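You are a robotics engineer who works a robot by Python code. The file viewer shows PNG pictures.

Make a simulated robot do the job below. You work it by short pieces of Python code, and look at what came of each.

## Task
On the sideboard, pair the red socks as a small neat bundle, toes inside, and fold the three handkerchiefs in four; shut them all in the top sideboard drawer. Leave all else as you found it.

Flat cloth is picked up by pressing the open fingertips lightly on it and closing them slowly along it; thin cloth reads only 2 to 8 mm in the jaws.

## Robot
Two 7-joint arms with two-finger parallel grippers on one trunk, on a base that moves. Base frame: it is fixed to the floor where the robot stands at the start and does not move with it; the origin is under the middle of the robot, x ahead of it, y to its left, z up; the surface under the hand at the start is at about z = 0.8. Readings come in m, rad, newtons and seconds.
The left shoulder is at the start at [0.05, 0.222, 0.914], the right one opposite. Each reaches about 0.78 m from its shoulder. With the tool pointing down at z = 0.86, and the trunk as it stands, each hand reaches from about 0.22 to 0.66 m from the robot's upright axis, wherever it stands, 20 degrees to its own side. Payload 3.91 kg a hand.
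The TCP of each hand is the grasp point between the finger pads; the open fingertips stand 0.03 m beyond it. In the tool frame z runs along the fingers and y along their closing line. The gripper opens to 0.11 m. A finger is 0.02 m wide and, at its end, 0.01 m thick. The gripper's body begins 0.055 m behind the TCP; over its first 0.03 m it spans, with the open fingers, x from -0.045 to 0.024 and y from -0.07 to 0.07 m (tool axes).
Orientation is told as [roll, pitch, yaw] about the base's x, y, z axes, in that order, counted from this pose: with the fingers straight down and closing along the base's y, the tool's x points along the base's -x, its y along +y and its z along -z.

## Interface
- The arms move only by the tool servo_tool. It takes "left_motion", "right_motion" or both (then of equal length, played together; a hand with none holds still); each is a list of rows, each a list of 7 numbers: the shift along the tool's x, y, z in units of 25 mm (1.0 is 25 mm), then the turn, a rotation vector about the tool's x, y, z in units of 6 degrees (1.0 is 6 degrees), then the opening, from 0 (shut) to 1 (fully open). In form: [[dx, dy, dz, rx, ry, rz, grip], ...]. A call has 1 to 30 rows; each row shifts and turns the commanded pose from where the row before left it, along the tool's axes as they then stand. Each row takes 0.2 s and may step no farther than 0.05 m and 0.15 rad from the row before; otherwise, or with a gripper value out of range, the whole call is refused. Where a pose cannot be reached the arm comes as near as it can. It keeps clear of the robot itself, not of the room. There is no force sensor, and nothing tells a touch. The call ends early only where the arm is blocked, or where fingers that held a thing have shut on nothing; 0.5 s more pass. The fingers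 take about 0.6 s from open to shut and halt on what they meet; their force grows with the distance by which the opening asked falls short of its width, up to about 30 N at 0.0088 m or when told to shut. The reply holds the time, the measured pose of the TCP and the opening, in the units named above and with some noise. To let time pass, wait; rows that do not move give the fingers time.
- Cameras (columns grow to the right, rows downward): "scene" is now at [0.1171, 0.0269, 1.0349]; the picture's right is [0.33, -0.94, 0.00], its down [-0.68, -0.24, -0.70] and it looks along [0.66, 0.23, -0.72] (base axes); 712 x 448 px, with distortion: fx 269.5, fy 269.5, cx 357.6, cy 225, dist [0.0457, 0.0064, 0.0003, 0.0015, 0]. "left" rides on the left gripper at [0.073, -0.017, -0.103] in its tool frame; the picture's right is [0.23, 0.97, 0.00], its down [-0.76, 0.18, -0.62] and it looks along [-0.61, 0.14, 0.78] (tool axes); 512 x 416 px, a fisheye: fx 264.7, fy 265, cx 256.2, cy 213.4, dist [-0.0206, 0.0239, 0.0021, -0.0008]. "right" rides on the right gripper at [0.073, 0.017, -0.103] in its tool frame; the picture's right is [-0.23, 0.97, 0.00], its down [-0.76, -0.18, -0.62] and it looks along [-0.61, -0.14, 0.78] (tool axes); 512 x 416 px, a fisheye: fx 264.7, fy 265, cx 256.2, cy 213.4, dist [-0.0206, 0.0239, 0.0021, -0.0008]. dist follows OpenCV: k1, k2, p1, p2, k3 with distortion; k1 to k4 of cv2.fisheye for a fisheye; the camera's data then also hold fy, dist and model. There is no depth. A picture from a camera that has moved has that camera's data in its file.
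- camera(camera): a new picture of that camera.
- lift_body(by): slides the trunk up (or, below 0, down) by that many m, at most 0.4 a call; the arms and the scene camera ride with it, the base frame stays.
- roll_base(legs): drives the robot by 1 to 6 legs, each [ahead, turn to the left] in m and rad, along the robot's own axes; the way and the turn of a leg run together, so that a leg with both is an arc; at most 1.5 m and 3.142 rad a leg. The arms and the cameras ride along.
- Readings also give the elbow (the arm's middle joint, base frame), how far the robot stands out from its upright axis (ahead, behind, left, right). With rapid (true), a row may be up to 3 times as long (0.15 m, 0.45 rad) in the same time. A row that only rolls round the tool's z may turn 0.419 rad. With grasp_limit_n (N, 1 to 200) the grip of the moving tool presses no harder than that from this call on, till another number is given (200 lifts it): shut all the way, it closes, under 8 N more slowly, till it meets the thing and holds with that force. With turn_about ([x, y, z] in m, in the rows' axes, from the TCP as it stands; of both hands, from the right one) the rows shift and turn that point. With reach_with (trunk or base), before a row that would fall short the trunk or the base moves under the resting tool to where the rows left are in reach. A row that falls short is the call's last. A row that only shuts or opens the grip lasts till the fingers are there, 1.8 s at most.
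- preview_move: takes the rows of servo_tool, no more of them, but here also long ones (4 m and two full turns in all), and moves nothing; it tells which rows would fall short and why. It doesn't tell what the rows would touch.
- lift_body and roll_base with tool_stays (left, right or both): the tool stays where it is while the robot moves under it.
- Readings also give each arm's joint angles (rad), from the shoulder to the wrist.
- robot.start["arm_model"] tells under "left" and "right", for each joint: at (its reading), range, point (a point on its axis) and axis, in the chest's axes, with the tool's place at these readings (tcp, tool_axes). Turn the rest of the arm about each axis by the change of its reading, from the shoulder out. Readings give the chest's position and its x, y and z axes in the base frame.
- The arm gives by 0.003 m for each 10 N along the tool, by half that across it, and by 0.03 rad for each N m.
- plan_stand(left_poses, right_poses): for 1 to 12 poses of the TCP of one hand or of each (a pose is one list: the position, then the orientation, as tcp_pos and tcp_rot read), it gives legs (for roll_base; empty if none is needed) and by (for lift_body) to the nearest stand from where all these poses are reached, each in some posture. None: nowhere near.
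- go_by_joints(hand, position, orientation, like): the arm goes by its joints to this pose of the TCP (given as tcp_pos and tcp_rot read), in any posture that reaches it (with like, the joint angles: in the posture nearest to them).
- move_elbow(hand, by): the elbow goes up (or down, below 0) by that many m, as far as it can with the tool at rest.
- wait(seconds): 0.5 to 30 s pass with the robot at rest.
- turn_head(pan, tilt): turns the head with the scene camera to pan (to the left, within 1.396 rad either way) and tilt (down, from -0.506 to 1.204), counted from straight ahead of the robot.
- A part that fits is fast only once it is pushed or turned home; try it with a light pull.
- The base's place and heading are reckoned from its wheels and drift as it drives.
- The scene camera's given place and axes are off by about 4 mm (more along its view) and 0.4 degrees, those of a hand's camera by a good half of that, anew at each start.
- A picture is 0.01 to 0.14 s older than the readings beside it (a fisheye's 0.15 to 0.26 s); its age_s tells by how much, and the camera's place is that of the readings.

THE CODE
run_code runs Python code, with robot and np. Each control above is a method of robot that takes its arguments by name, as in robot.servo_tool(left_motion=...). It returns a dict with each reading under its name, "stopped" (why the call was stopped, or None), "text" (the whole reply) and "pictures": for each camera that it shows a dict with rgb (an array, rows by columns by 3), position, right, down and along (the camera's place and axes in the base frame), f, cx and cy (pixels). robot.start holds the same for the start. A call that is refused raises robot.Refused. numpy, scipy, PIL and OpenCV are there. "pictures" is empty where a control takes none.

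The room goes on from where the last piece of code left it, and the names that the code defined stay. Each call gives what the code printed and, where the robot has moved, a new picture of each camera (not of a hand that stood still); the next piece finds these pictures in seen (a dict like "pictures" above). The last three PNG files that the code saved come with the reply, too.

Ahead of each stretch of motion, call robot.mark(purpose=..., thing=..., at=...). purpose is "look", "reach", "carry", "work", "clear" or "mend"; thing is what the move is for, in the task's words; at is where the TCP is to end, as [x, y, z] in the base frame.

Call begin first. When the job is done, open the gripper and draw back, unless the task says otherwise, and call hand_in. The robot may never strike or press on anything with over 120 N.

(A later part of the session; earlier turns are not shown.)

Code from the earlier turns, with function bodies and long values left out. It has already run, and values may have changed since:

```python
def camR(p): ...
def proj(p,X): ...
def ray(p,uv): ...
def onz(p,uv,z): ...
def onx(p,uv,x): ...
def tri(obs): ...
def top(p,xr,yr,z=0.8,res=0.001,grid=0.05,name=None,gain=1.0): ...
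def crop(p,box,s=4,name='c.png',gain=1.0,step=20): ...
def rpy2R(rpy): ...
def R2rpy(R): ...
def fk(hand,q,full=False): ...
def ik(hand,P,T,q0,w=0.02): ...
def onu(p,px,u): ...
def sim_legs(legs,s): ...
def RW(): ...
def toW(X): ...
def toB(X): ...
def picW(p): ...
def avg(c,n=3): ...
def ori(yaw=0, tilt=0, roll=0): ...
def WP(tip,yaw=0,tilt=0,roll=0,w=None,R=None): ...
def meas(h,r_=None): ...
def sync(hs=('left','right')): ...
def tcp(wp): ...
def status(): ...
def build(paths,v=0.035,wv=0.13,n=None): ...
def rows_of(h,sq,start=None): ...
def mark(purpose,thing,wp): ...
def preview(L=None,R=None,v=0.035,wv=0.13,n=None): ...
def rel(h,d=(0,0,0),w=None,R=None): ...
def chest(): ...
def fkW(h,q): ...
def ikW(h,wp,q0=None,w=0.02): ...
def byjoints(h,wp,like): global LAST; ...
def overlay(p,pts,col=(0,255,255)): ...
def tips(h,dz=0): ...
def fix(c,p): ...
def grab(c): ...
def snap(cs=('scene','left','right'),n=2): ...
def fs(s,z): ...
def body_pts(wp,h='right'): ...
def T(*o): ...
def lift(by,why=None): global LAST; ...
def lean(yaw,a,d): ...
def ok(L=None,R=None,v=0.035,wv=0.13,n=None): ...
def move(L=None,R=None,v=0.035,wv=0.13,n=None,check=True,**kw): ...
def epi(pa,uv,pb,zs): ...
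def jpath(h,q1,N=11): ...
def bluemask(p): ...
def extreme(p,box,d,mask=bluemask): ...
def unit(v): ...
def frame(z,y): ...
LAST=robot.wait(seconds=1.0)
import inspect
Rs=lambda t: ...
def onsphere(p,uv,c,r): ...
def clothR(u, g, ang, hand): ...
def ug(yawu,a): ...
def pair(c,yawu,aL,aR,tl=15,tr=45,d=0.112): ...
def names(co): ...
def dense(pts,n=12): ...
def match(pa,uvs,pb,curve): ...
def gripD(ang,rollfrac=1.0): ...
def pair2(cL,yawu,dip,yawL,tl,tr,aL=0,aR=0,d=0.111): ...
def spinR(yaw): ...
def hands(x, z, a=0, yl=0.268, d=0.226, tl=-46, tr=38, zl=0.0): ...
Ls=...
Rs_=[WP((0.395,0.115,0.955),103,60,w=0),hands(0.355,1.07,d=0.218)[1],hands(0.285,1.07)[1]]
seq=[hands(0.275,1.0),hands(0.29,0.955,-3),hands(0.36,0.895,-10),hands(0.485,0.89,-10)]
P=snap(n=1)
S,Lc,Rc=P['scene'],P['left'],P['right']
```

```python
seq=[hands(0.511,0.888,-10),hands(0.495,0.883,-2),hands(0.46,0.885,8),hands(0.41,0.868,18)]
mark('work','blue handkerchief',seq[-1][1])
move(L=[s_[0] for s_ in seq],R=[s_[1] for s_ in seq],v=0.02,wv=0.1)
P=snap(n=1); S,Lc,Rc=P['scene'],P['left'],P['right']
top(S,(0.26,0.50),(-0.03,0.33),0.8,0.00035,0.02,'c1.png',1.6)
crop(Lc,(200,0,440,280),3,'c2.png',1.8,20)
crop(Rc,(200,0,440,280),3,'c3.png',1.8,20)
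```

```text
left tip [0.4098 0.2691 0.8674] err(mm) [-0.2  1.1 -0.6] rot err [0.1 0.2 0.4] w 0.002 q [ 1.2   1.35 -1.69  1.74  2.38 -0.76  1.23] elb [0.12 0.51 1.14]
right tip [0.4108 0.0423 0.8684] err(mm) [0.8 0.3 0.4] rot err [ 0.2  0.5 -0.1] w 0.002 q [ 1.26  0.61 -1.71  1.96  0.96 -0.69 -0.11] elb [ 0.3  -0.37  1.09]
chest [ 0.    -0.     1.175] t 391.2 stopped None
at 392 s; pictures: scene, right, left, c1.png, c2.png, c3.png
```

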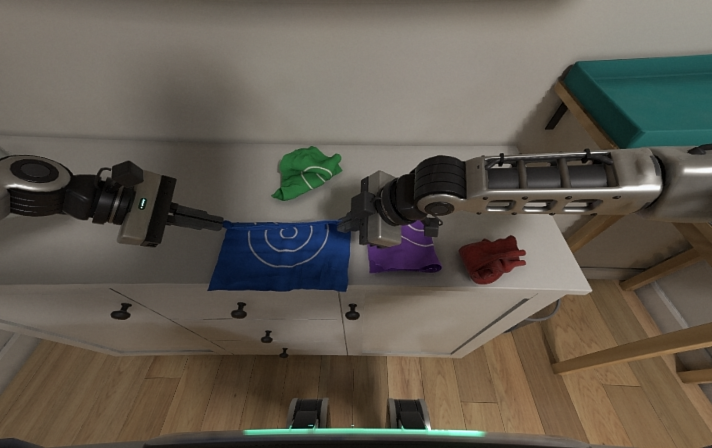

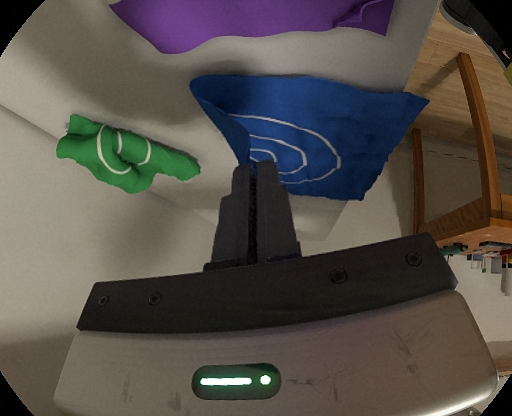

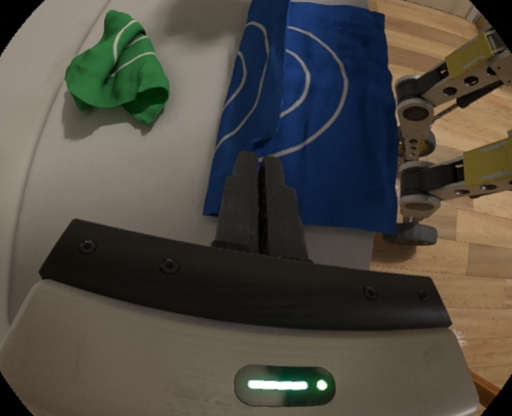

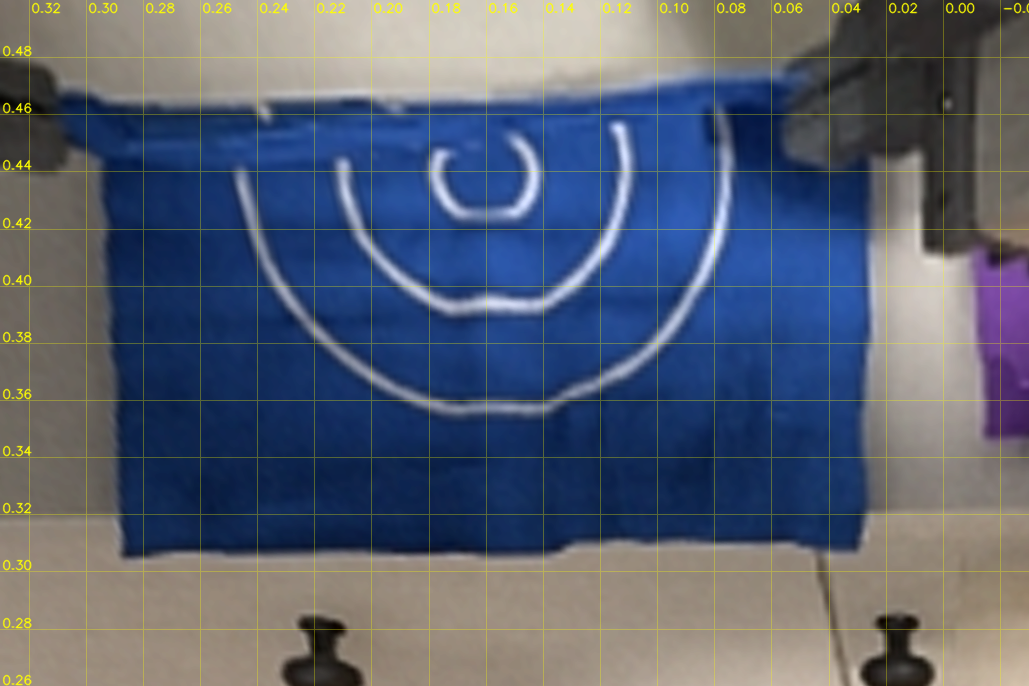

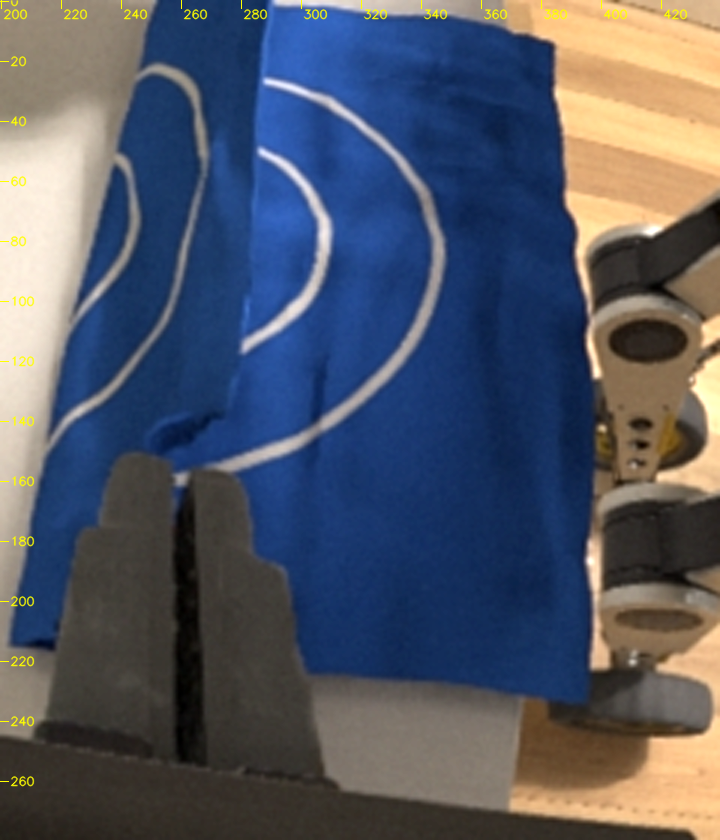

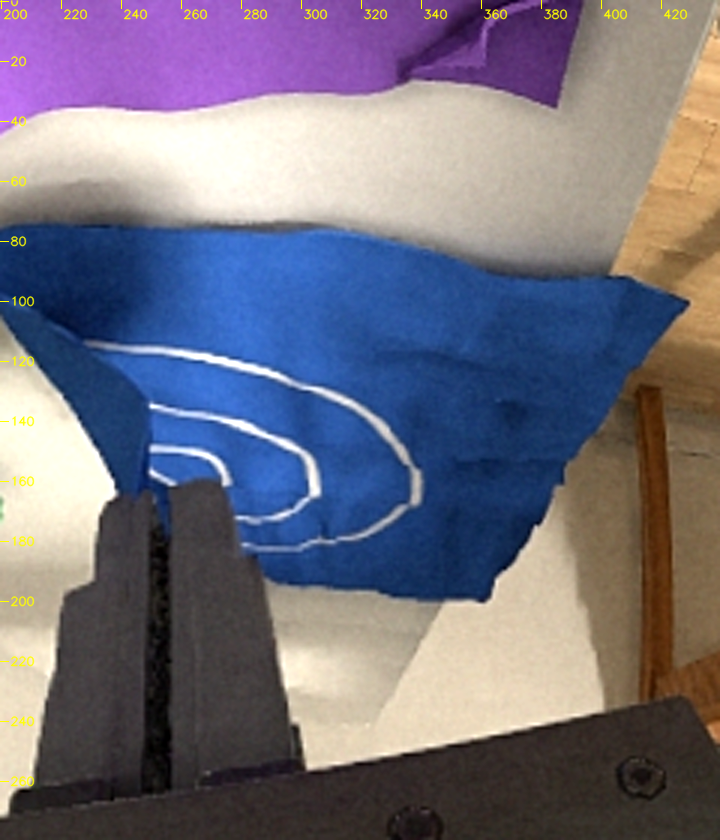

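```python
a1=hands(0.36,0.84,25,yl=0.27); a2=hands(0.324,0.816,30,yl=0.27); a2[0]['tip'][0]=0.315; a1[0]['tip'][0]=0.355
mark('work','blue handkerchief',a2[1])
move(L=[a1[0],a2[0]],R=[a1[1],a2[1]],v=0.018,wv=0.1)
P=snap(n=1); S,Lc,Rc=P['scene'],P['left'],P['right']
top(S,(0.26,0.50),(-0.03,0.33),0.805,0.00035,0.02,'c1.png',1.6)
crop(Lc,(160,40,380,260),4,'c2.png',1.8,20)
crop(Rc,(160,40,380,260),4,'c3.png',1.8,20)
```

```text
left tip [0.3151 0.2708 0.8147] err(mm) [ 0.1  0.8 -1.3] rot err [-0.1  0.1  0.4] w 0.002 q [ 0.87  1.54 -1.74  1.95  2.82 -0.43  0.42] elb [0.06 0.52 1.15]
right tip [0.3243 0.0446 0.817 ] err(mm) [0.3 0.6 1. ] rot err [ 0.   0.4 -0. ] w 0.002 q [ 0.88  0.63 -1.73  2.18  0.16 -0.87  0.18] elb [ 0.25 -0.38  1.01]
chest [ 0.    -0.     1.176] t 393.5 stopped None
at 394 s; pictures: scene, right, left, c1.png, c2.png, c3.png
```

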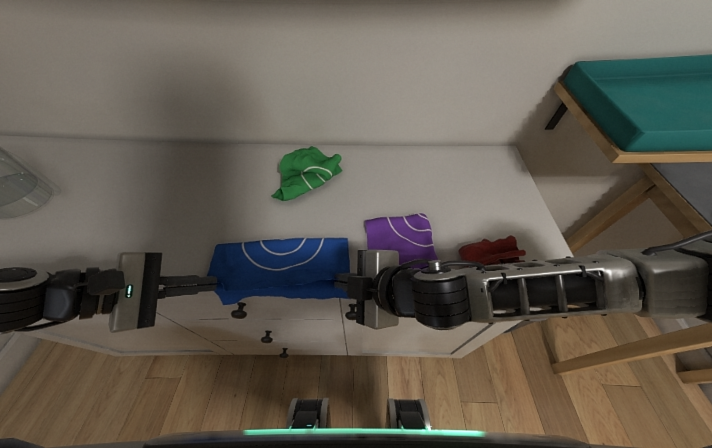

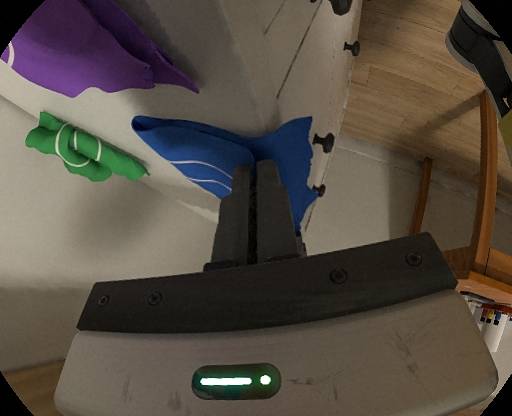

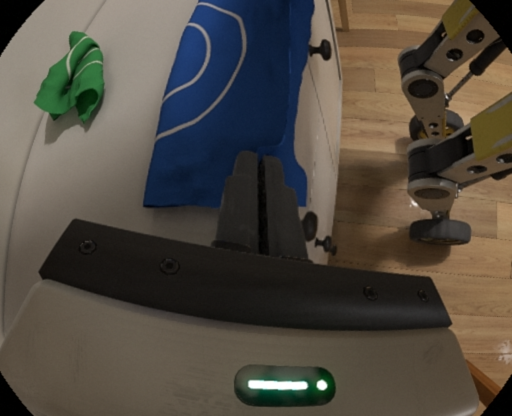

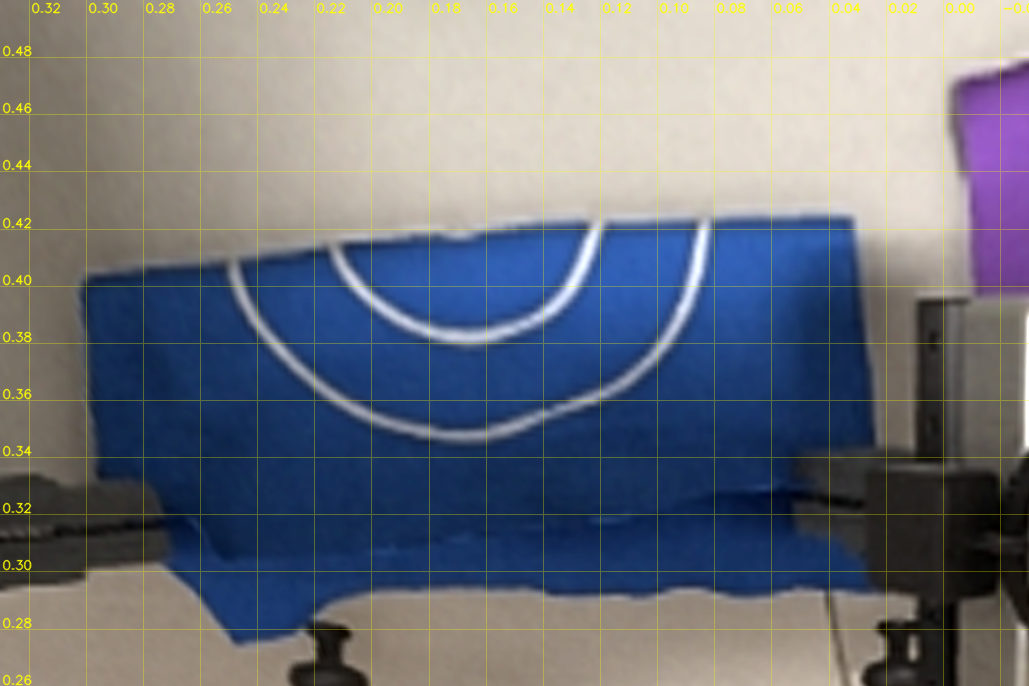

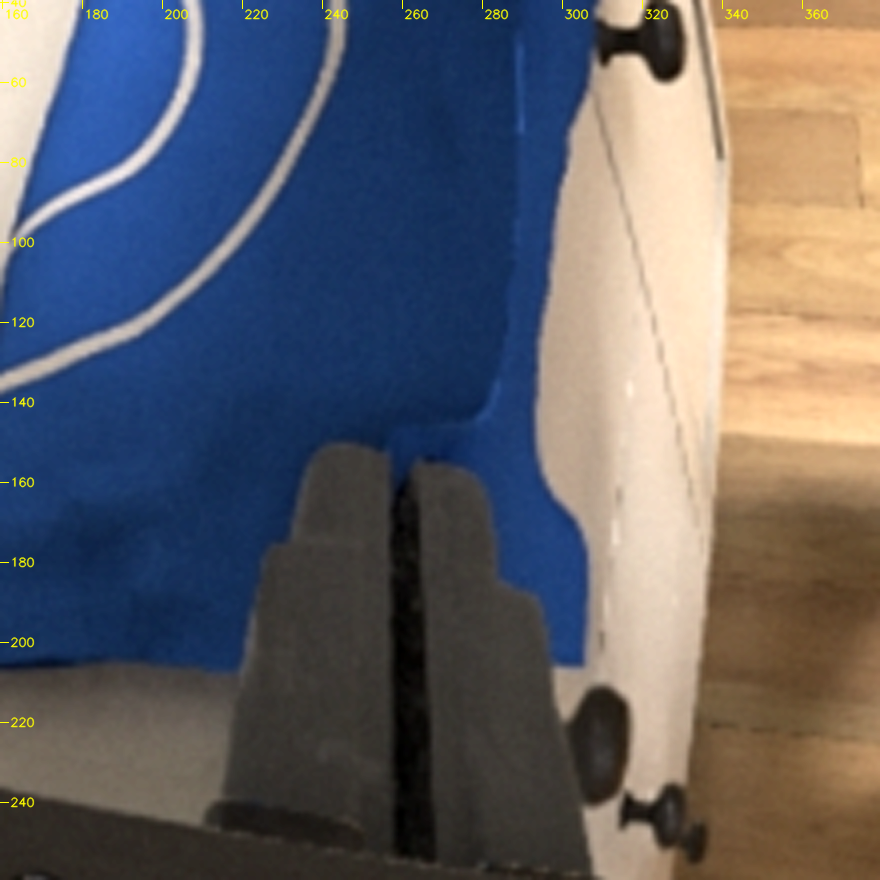

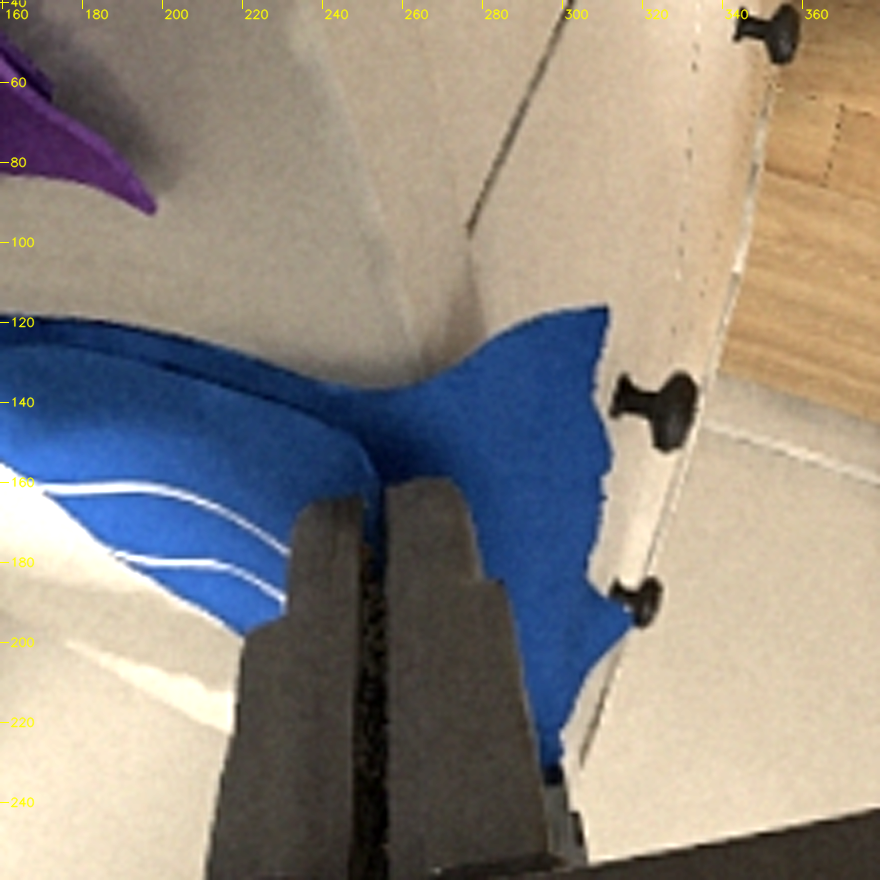

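```python
seq=[hands(0.36,0.865,22,yl=0.27),hands(0.43,0.895,5,yl=0.27),hands(0.504,0.888,-8,yl=0.27),hands(0.475,0.898,0,yl=0.27),hands(0.425,0.908,10,yl=0.27),hands(0.39,0.892,17,yl=0.27)]
mark('mend','blue handkerchief',seq[-1][1])
move(L=[s_[0] for s_ in seq],R=[s_[1] for s_ in seq],v=0.02,wv=0.1)
P=snap(n=1); S,Lc,Rc=P['scene'],P['left'],P['right']
top(S,(0.26,0.50),(-0.03,0.33),0.8,0.00035,0.02,'c1.png',1.6)
crop(Lc,(180,0,440,280),3,'c2.png',1.8,20)
crop(Rc,(180,0,440,280),3,'c3.png',1.8,20)
```

```text
left tip [0.39   0.2704 0.8912] err(mm) [ 0.   0.4 -0.8] rot err [-0.3 -0.   0.4] w 0.002 q [ 1.17  1.43 -1.6   1.83  2.33 -0.8   1.31] elb [0.09 0.52 1.15]
right tip [0.391  0.0453 0.8918] err(mm) [ 1.   1.3 -0.2] rot err [0.2 0.3 0.1] w 0.002 q [ 1.32  0.62 -1.73  2.06  0.97 -0.73 -0.02] elb [ 0.3  -0.37  1.11]
chest [ 0.    -0.     1.176] t 398.3 stopped None
at 398 s; pictures: scene, right, left, c1.png, c2.png, c3.png
```

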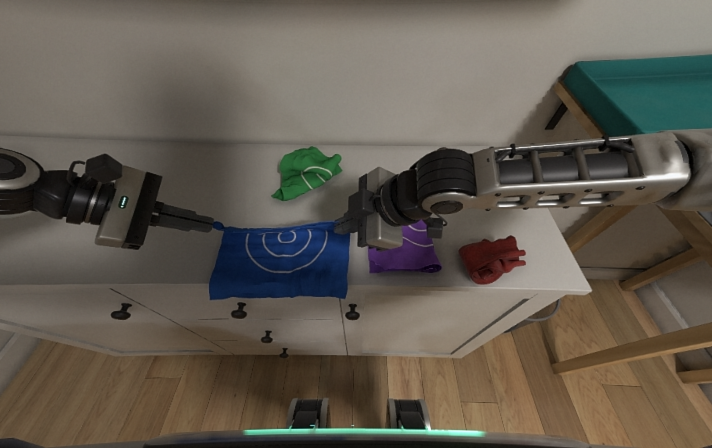

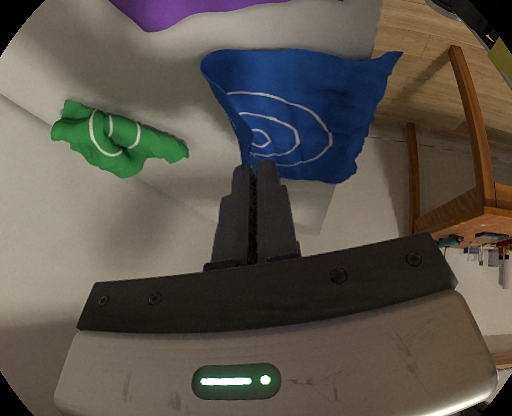

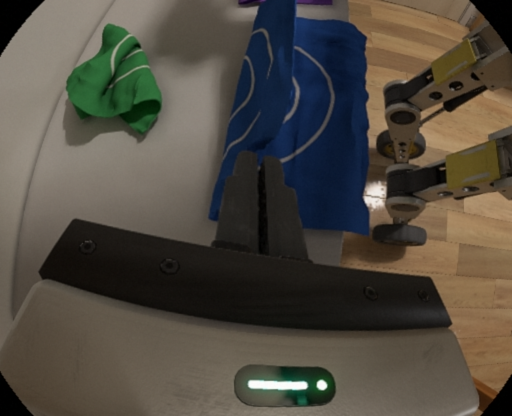

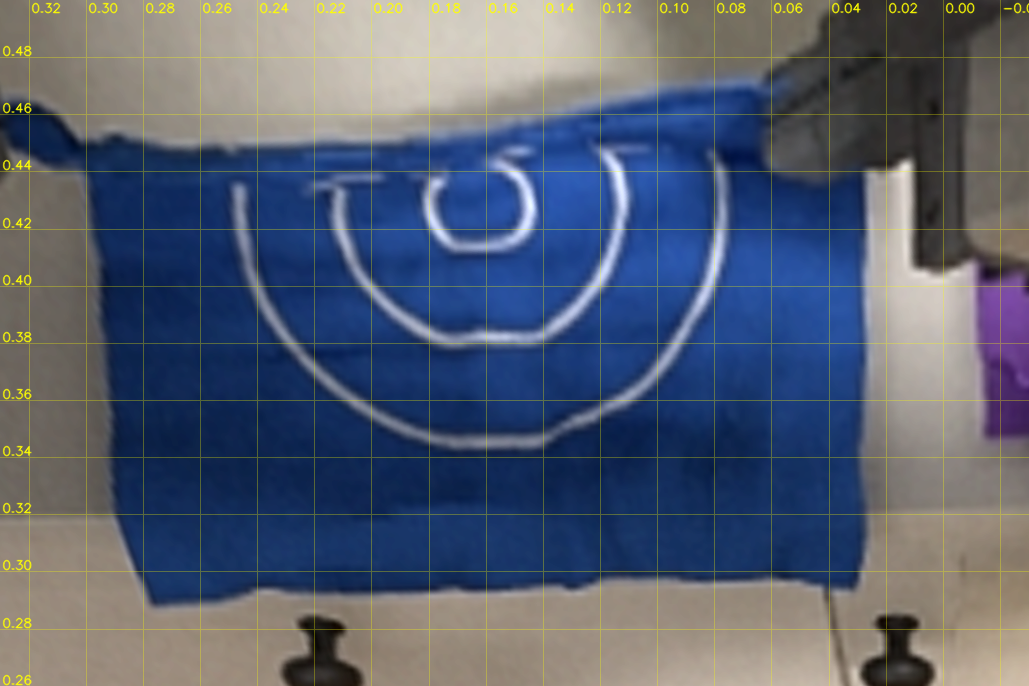

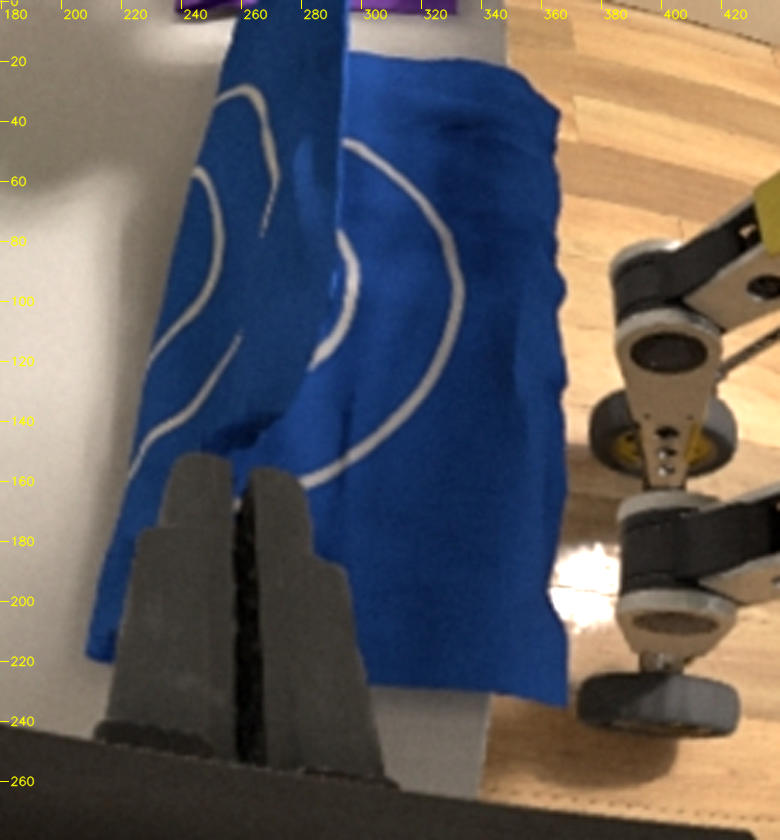

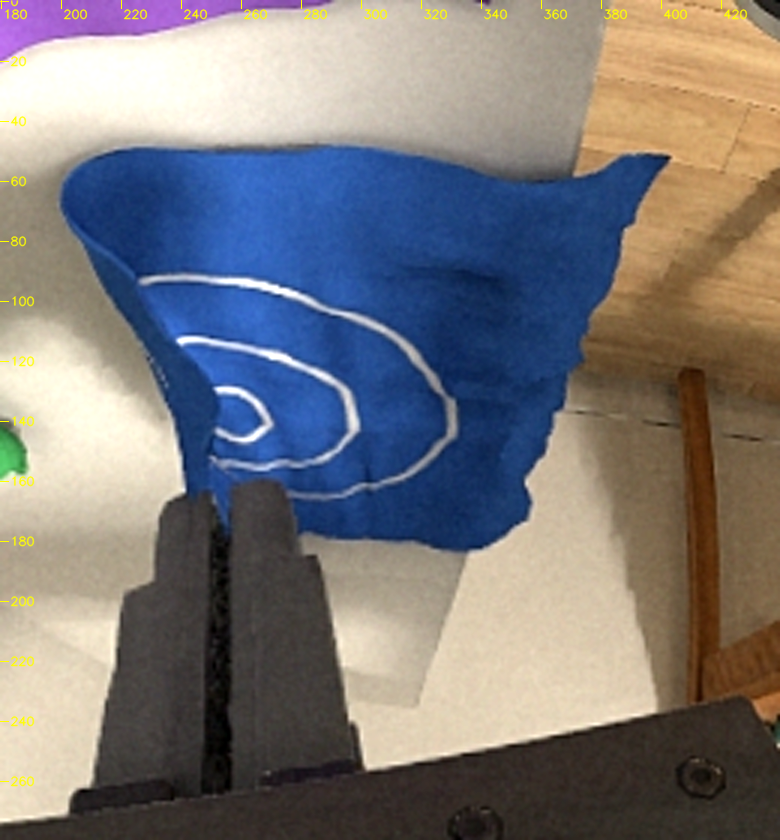

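```python
def ony(p,uvs,y):
    d=ray(p,uvs); o=p['position']; return o+d*((y-o[1])/d[:,1])[:,None]
pts=[(403,52),(387,52),(375,58),(355,60),(320,52),(290,48),(255,50),(225,48),(207,53),(200,65),(205,77),(218,100),(232,127),(240,150)]
E=ony(Rc,pts,0.029); s_=np.r_[0,np.cumsum(np.linalg.norm(np.diff(E,axis=0),axis=1))]
for e_,t_ in zip(E,s_): print(e_.round(4),round(t_,4))
print(T((S,(209.5,298)),(Lc,(368,235))), T((S,(346,297)),(Rc,(403,52))))
print(onz(Lc,[(208,218)],0.812))
```

```text
[0.3009 0.029  0.798 ] 0.0
[0.3128 0.029  0.801 ] 0.0123
[0.322 0.029 0.809] 0.0245
[0.3356 0.029  0.8135] 0.0388
[0.3581 0.029  0.8087] 0.0618
[0.3778 0.029  0.8058] 0.0817
[0.4012 0.029  0.8077] 0.1051
[0.4233 0.029  0.8037] 0.1276
[0.436  0.029  0.8074] 0.1408
[0.4381 0.029  0.8194] 0.153
[0.4312 0.029  0.8314] 0.1669
[0.4175 0.029  0.8514] 0.1911
[0.4049 0.029  0.8707] 0.2141
[0.3978 0.029  0.8848] 0.23
[0.2941 0.2855 0.7883] [0.0016 0.0016]
[0.2993 0.0294 0.796 ] [0.0014 0.0014]
[0.29407901 0.2855244  0.7882721 ] [0.29929327 0.02944378 0.79601925]
[[0.44076749 0.29569535 0.812     ]]
at 398 s; pictures: none, as the robot has not moved
```

```python
seq=[hands(0.388,0.913,17,yl=0.27),hands(0.36,0.89,22,yl=0.27),hands(0.338,0.855,27,yl=0.27)]
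seq[0][0]['tip'][2]+=0.004; seq[1][0]['tip'][2]+=0.003
mark('work','blue handkerchief',seq[-1][1])
move(L=[s_[0] for s_ in seq],R=[s_[1] for s_ in seq],v=0.014,wv=0.1)
P=snap(n=1); S,Lc,Rc=P['scene'],P['left'],P['right']
top(S,(0.26,0.50),(-0.03,0.33),0.8,0.00035,0.02,'c1.png',1.6)
crop(Lc,(150,20,410,280),3,'c2.png',1.8,20)
crop(Rc,(130,0,410,260),3,'c3.png',1.8,20)
```

```text
left tip [0.3378 0.2702 0.8539] err(mm) [-0.2  0.2 -1.1] rot err [-0.  -0.1  0.5] w 0.002 q [ 1.    1.57 -1.69  1.98  2.53 -0.52  0.84] elb [0.05 0.52 1.16]
right tip [0.3385 0.0445 0.8551] err(mm) [0.5 0.5 0.1] rot err [-0.3  0.3 -0.3] w 0.002 q [ 1.07  0.63 -1.75  2.23  0.37 -0.89  0.21] elb [ 0.28 -0.38  1.05]
chest [ 0.    -0.     1.176] t 400.7 stopped None
at 401 s; pictures: scene, right, left, c1.png, c2.png, c3.png
```

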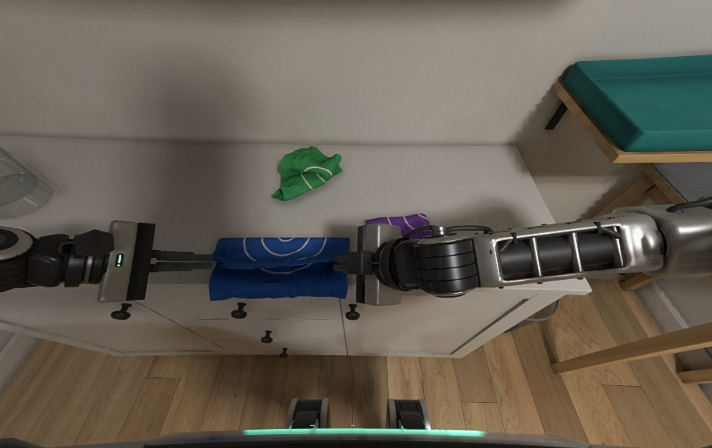

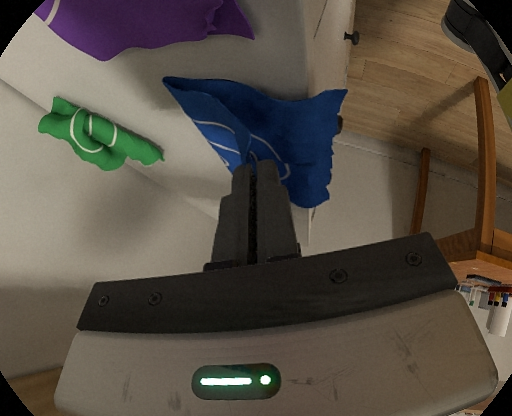

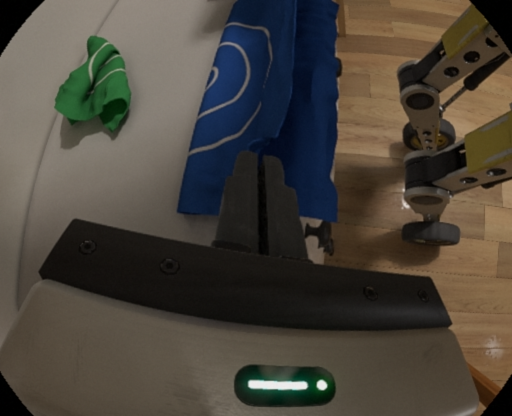

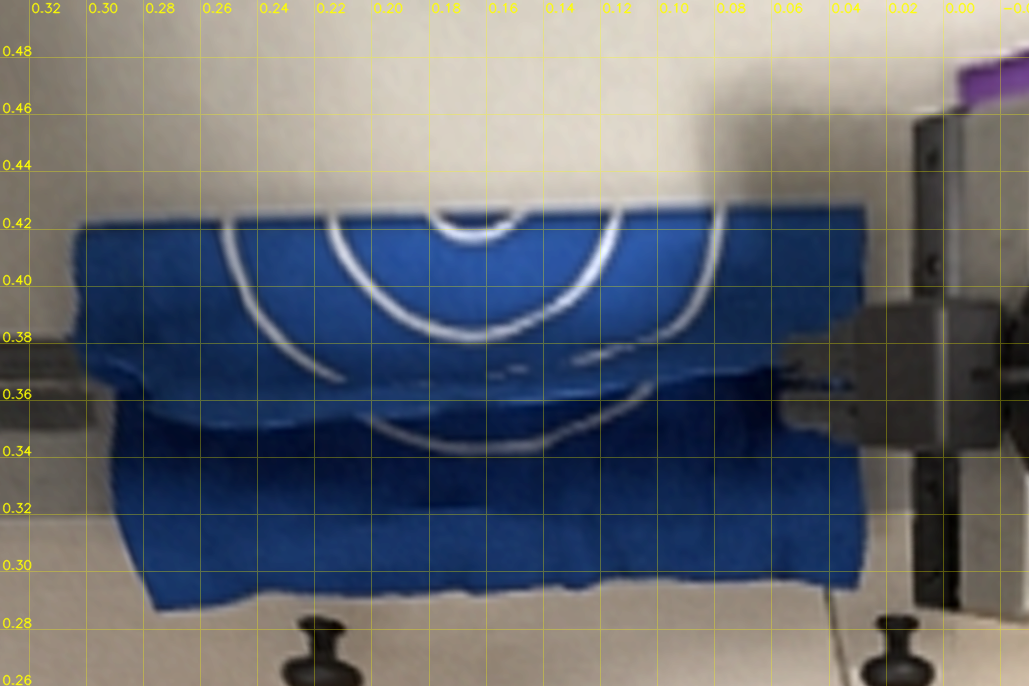

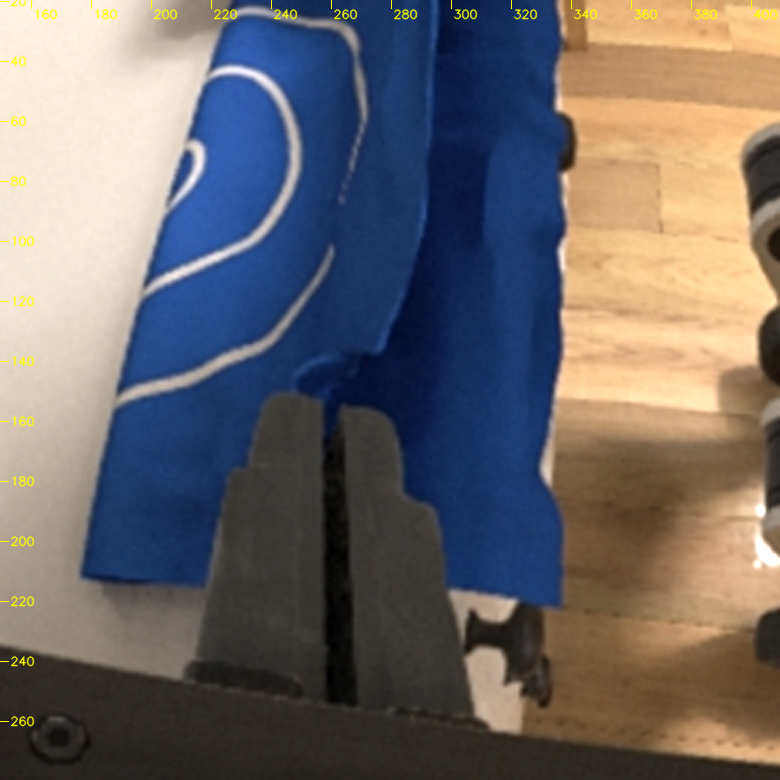

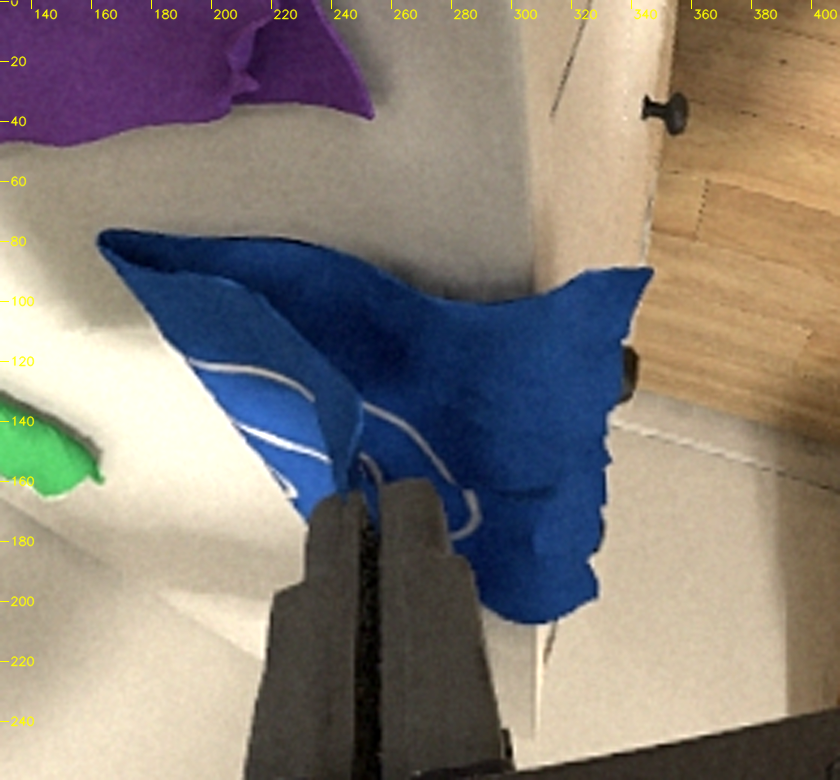

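```python
a1=hands(0.322,0.832,30,yl=0.268); a2=hands(0.311,0.813,33,yl=0.267); a1[0]['tip'][0]=0.316; a2[0]['tip'][0]=0.303; a2[0]['tip'][2]=0.811
mark('work','blue handkerchief',a2[1])
move(L=[a1[0],a2[0]],R=[a1[1],a2[1]],v=0.014,wv=0.1,quiet=True)
b1=[WP(x['tip']-0.004*x['R'][:,2]+np.array([0,0,0.003]),R=x['R'],w=0.016) for x in a2]
b2=[WP(x['tip']-0.045*x['R'][:,2]+np.array([-0.008,0,0.004]),R=x['R'],w=0.03) for x in a2]
mark('clear','blue handkerchief',b2[1])
move(L=[b1[0]],R=[b1[1]],quiet=True)
move(L=[b2[0]],R=[b2[1]],v=0.015)
P=snap(n=1); S,Lc,Rc=P['scene'],P['left'],P['right']
top(S,(0.26,0.50),(-0.03,0.33),0.8,0.00035,0.02,'c1.png',1.6)
crop(Lc,(150,20,410,280),3,'c2.png',1.8,20)
crop(Rc,(130,0,410,260),3,'c3.png',1.8,20)
```

```text
left tip [0.2777 0.2994 0.84  ] err(mm) [-0.3 -0.  -1.2] rot err [ 0.  -0.   0.6] w 0.0299 q [ 1.15  1.79 -1.96  2.07  2.75 -0.55  0.42] elb [-0.01  0.52  1.17]
right tip [0.2845 0.014  0.8476] err(mm) [0.8 0.7 0.9] rot err [-0.1  0.2  0. ] w 0.0299 q [ 0.96  0.74 -1.82  2.46  0.06 -1.03  0.26] elb [ 0.25 -0.4   1.02]
chest [ 0.    -0.     1.154] t 408.5 stopped None
at 409 s; pictures: scene, right, left, c1.png, c2.png, c3.png
```

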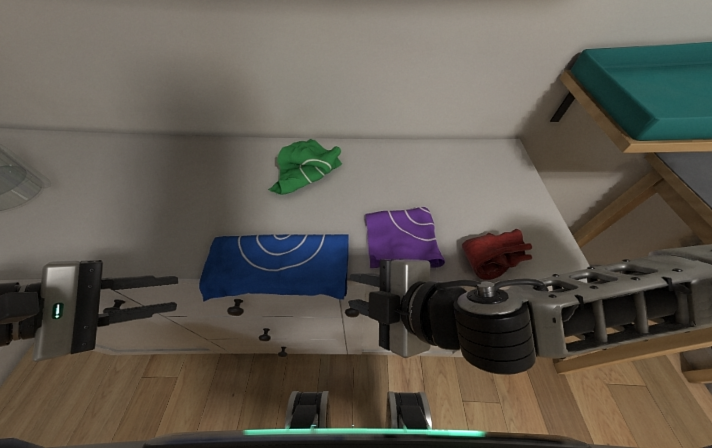

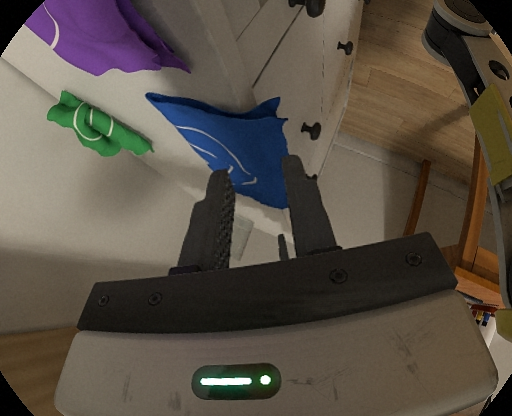

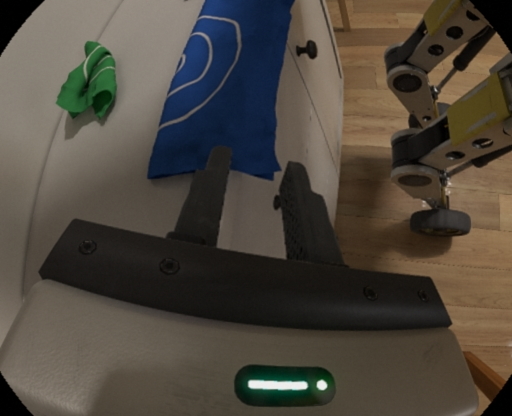

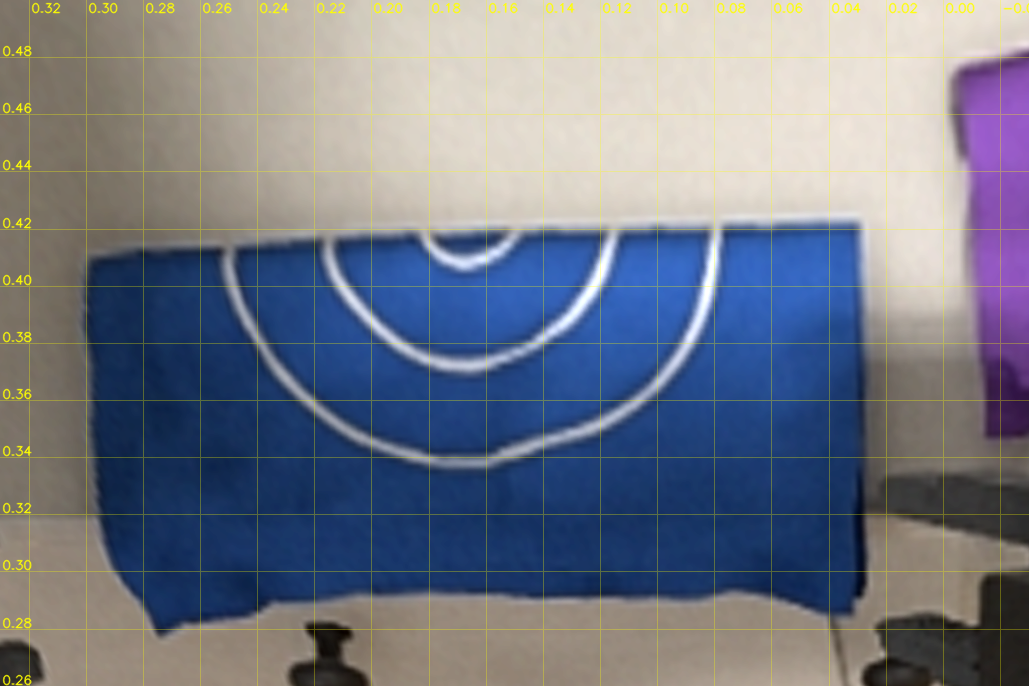

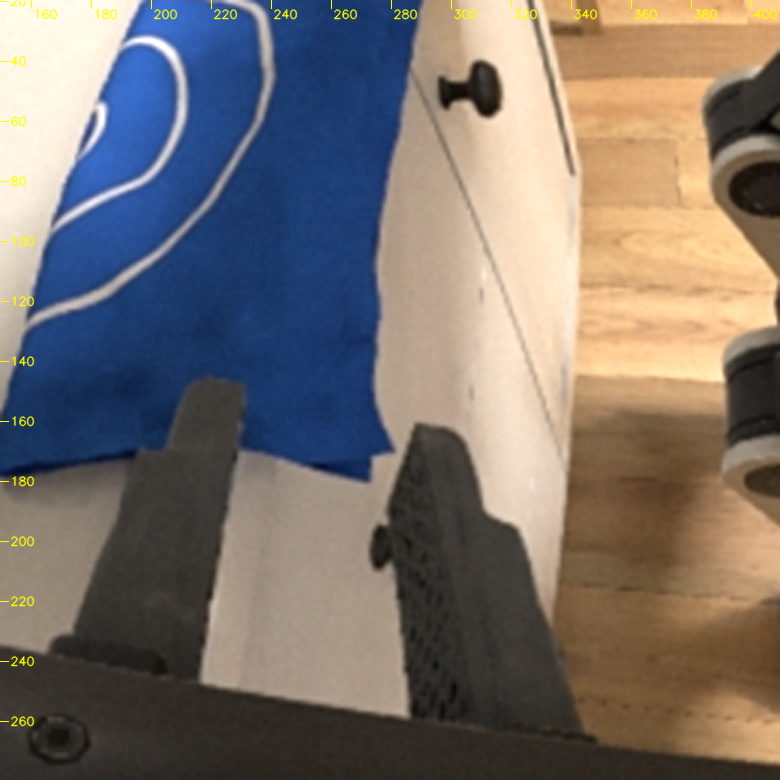

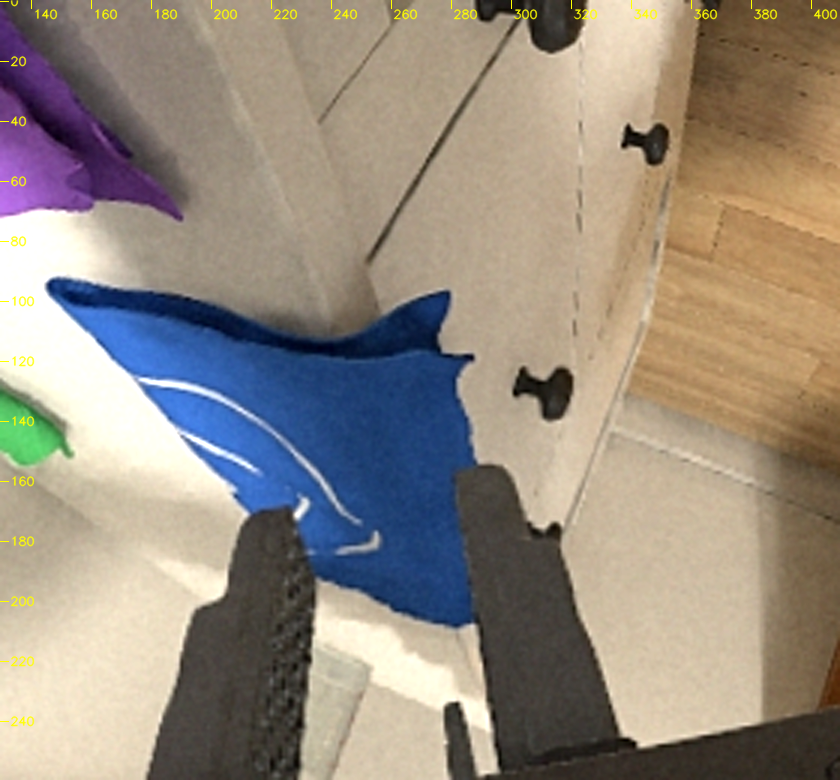

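```python
crop(S,(185,255,255,320),13,'c1.png',2.2,10)
crop(Lc,(215,110,305,200),10,'c2.png',2.0,10)
```

```text
at 409 s; pictures: c1.png, c2.png
```

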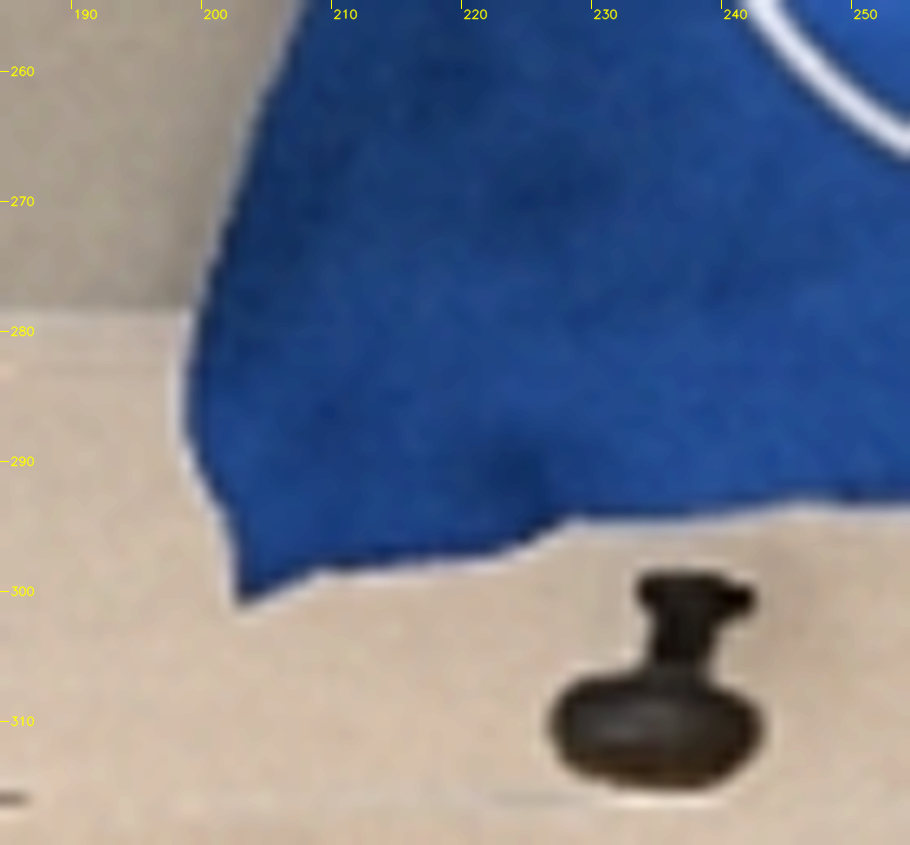

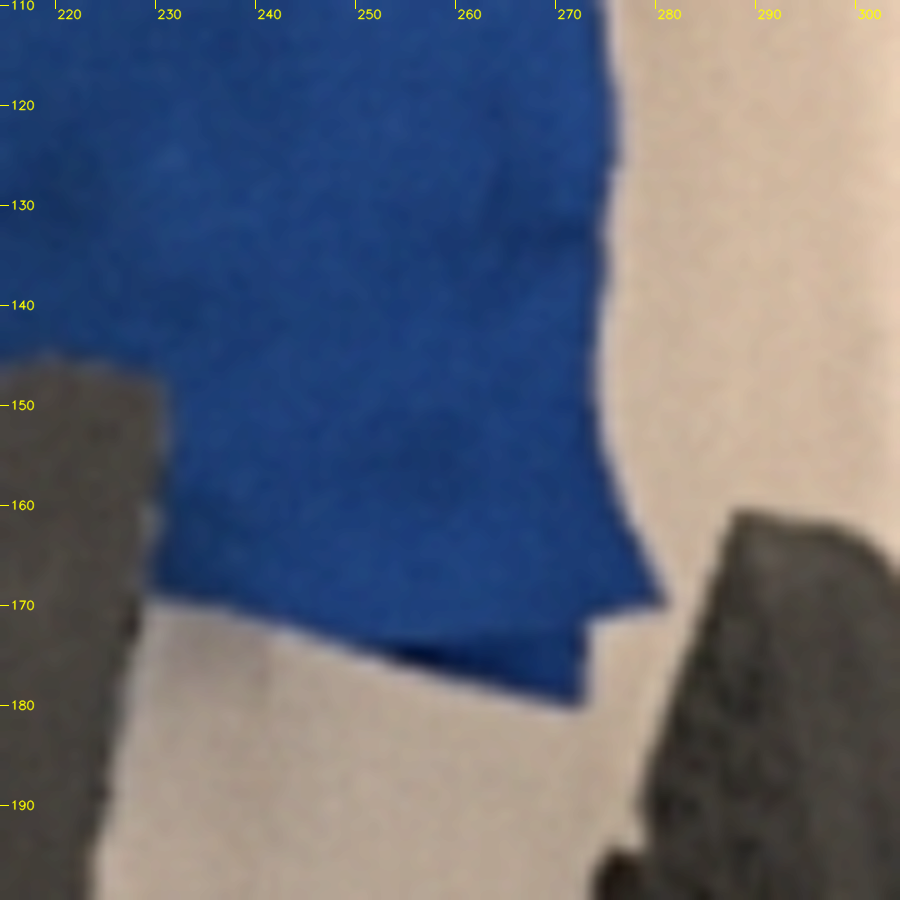

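```python
ct=T((S,(203,301)),(Lc,(281,170)))
for y_ in (0.283,0.287,0.291): print('bottom if y',y_,ony(Lc,[(273,180)],y_).round(4))
ed=[(202,294),(199,288),(199,282),(200,277)]
for u_,row in zip(ed,match(S,ed,Lc,[(281,170),(270,172.5),(252,174),(238,170.5),(229,169)])): print('short edge',u_,[x.round(4) for x,_,_ in row])
ed=[(210,298.3),(220,297.5),(228,294.5),(245,293)]
for u_,row in zip(ed,match(S,ed,Lc,[(281,170),(275,155),(274,145),(276,122),(275,100),(280,70)])): print('long edge',u_,[x.round(4) for x,_,_ in row])
print('knob', T((S,(235,310.5)),(Lc,(277,202))))
print('table edge',onz(S,[(190,278.3),(100,278)],0.8), onz(Lc,[(222,200),(218,240)],0.8))
```

```text
[0.2826 0.2819 0.7876] [0.0007 0.0007]
bottom if y 0.283 [[0.2985 0.283  0.7635]]
bottom if y 0.287 [[0.2931 0.287  0.7768]]
bottom if y 0.291 [[0.2877 0.291  0.7901]]
short edge (202, 294) [array([0.2931, 0.2858, 0.7915])]
short edge (199, 288) [array([0.3008, 0.2899, 0.8001])]
short edge (199, 282) [array([0.3093, 0.29  , 0.8067])]
short edge (200, 277) [array([0.3174, 0.2898, 0.8098])]
long edge (210, 298.3) [array([0.2889, 0.2745, 0.7819])]
long edge (220, 297.5) [array([0.2966, 0.2659, 0.7654])]
long edge (228, 294.5) [array([0.293 , 0.2402, 0.7906])]
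long edge (245, 293) [array([0.3027, 0.2182, 0.7737]), array([0.2912, 0.2051, 0.8033])]
[0.3178 0.2811 0.6618] [0.0115 0.0115]
knob [0.31775763 0.28108801 0.6618355 ]
table edge [[0.31910022 0.31287592 0.8       ]
 [0.31867363 0.46786751 0.8       ]] [[0.32307033 0.31193764 0.8       ]
 [0.32007285 0.34291616 0.8       ]]
at 409 s; pictures: none, as the robot has not moved
```

```python
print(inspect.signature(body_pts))
def hull(wp,h):
    # coarse corner points of fingers, body and camera, in W
    R_=wp['R']; tcp_=wp['tip']-0.03*R_[:,2]; w_=(wp['w'] or 0)/2; out=[]
    for x in (-0.045,-0.01,0.024):
        for y in np.linspace(-0.07,0.07,15):
            for z in (-0.055,-0.085,-0.11): out.append((x,y,z))
    for x in (-0.01,0.01):
        for sg in (-1,1):
            for z,th in ((0.03,0.01),(0.005,0.014),(-0.055,0.02)):
                out+= [(x,sg*w_,z),(x,sg*(w_+th),z)]
    cy=-0.017 if h=='left' else 0.017
    for dx in (-0.022,0.022):
        for dy in (-0.022,0.022):
            for dz in (-0.03,0.015): out.append((0.073+dx,cy+dy,-0.103+dz))
    for a_ in np.linspace(0,2*np.pi,12,endpoint=False):
        for z in (-0.13,-0.16,-0.19,-0.23): out.append((0.052*np.cos(a_),0.052*np.sin(a_),z))
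    return tcp_+np.array(out)@R_.T
def boxdist(pts,lo,hi):
    lo=np.array(lo);hi=np.array(hi); d=np.maximum(np.maximum(lo-pts,pts-hi),0); dd=np.linalg.norm(d,axis=1)
    ins=np.minimum(pts-lo,hi-pts).min(1); return np.where(dd>0,dd,-ins)
def clear_top(wp,h):
    p_=hull(wp,h); return min(boxdist(p_,(0.319,-0.42,0.772),(0.75,1.0,0.80)).min(),boxdist(p_,(0.342,-0.40,0.05),(0.75,1.0,0.772)).min())
nrm=unit(np.array([-0.45,0,0.89]))
def pinchR(yaw,dip,nrm,sgn):
    z=np.array([np.cos(np.radians(yaw))*np.cos(np.radians(dip)),np.sin(np.radians(yaw))*np.cos(np.radians(dip)),-np.sin(np.radians(dip))])
    y=sgn*unit(nrm-(nrm@z)*z); return np.column_stack([np.cross(y,z),y,z])
cc=np.array([0.287,0.285,0.787])
for yw in (-65,-55,-48):
    Rg=pinchR(yw,10,nrm,-1); tp=cc+0.022*Rg[:,2]-0.003*Rg[:,0]+np.array([0,0,0.003])
    wpg=WP(tp,R=Rg,w=0.042); pre=WP(tp-0.04*Rg[:,2],R=Rg,w=0.042)
    print(yw,tp.round(3),Rg[:,0].round(2),clear_top(wpg,'left').round(4),clear_top(pre,'left').round(4),ikW('left',wpg,np.array(LAST['left_joint angles']))[0].round(2))
```

```text
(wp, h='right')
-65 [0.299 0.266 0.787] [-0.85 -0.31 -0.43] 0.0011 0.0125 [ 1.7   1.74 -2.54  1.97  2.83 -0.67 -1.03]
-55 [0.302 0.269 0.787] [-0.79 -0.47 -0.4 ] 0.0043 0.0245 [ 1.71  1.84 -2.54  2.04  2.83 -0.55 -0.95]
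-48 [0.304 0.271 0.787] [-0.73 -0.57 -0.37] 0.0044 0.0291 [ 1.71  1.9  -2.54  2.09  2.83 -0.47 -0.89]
at 409 s; pictures: none, as the robot has not moved
```

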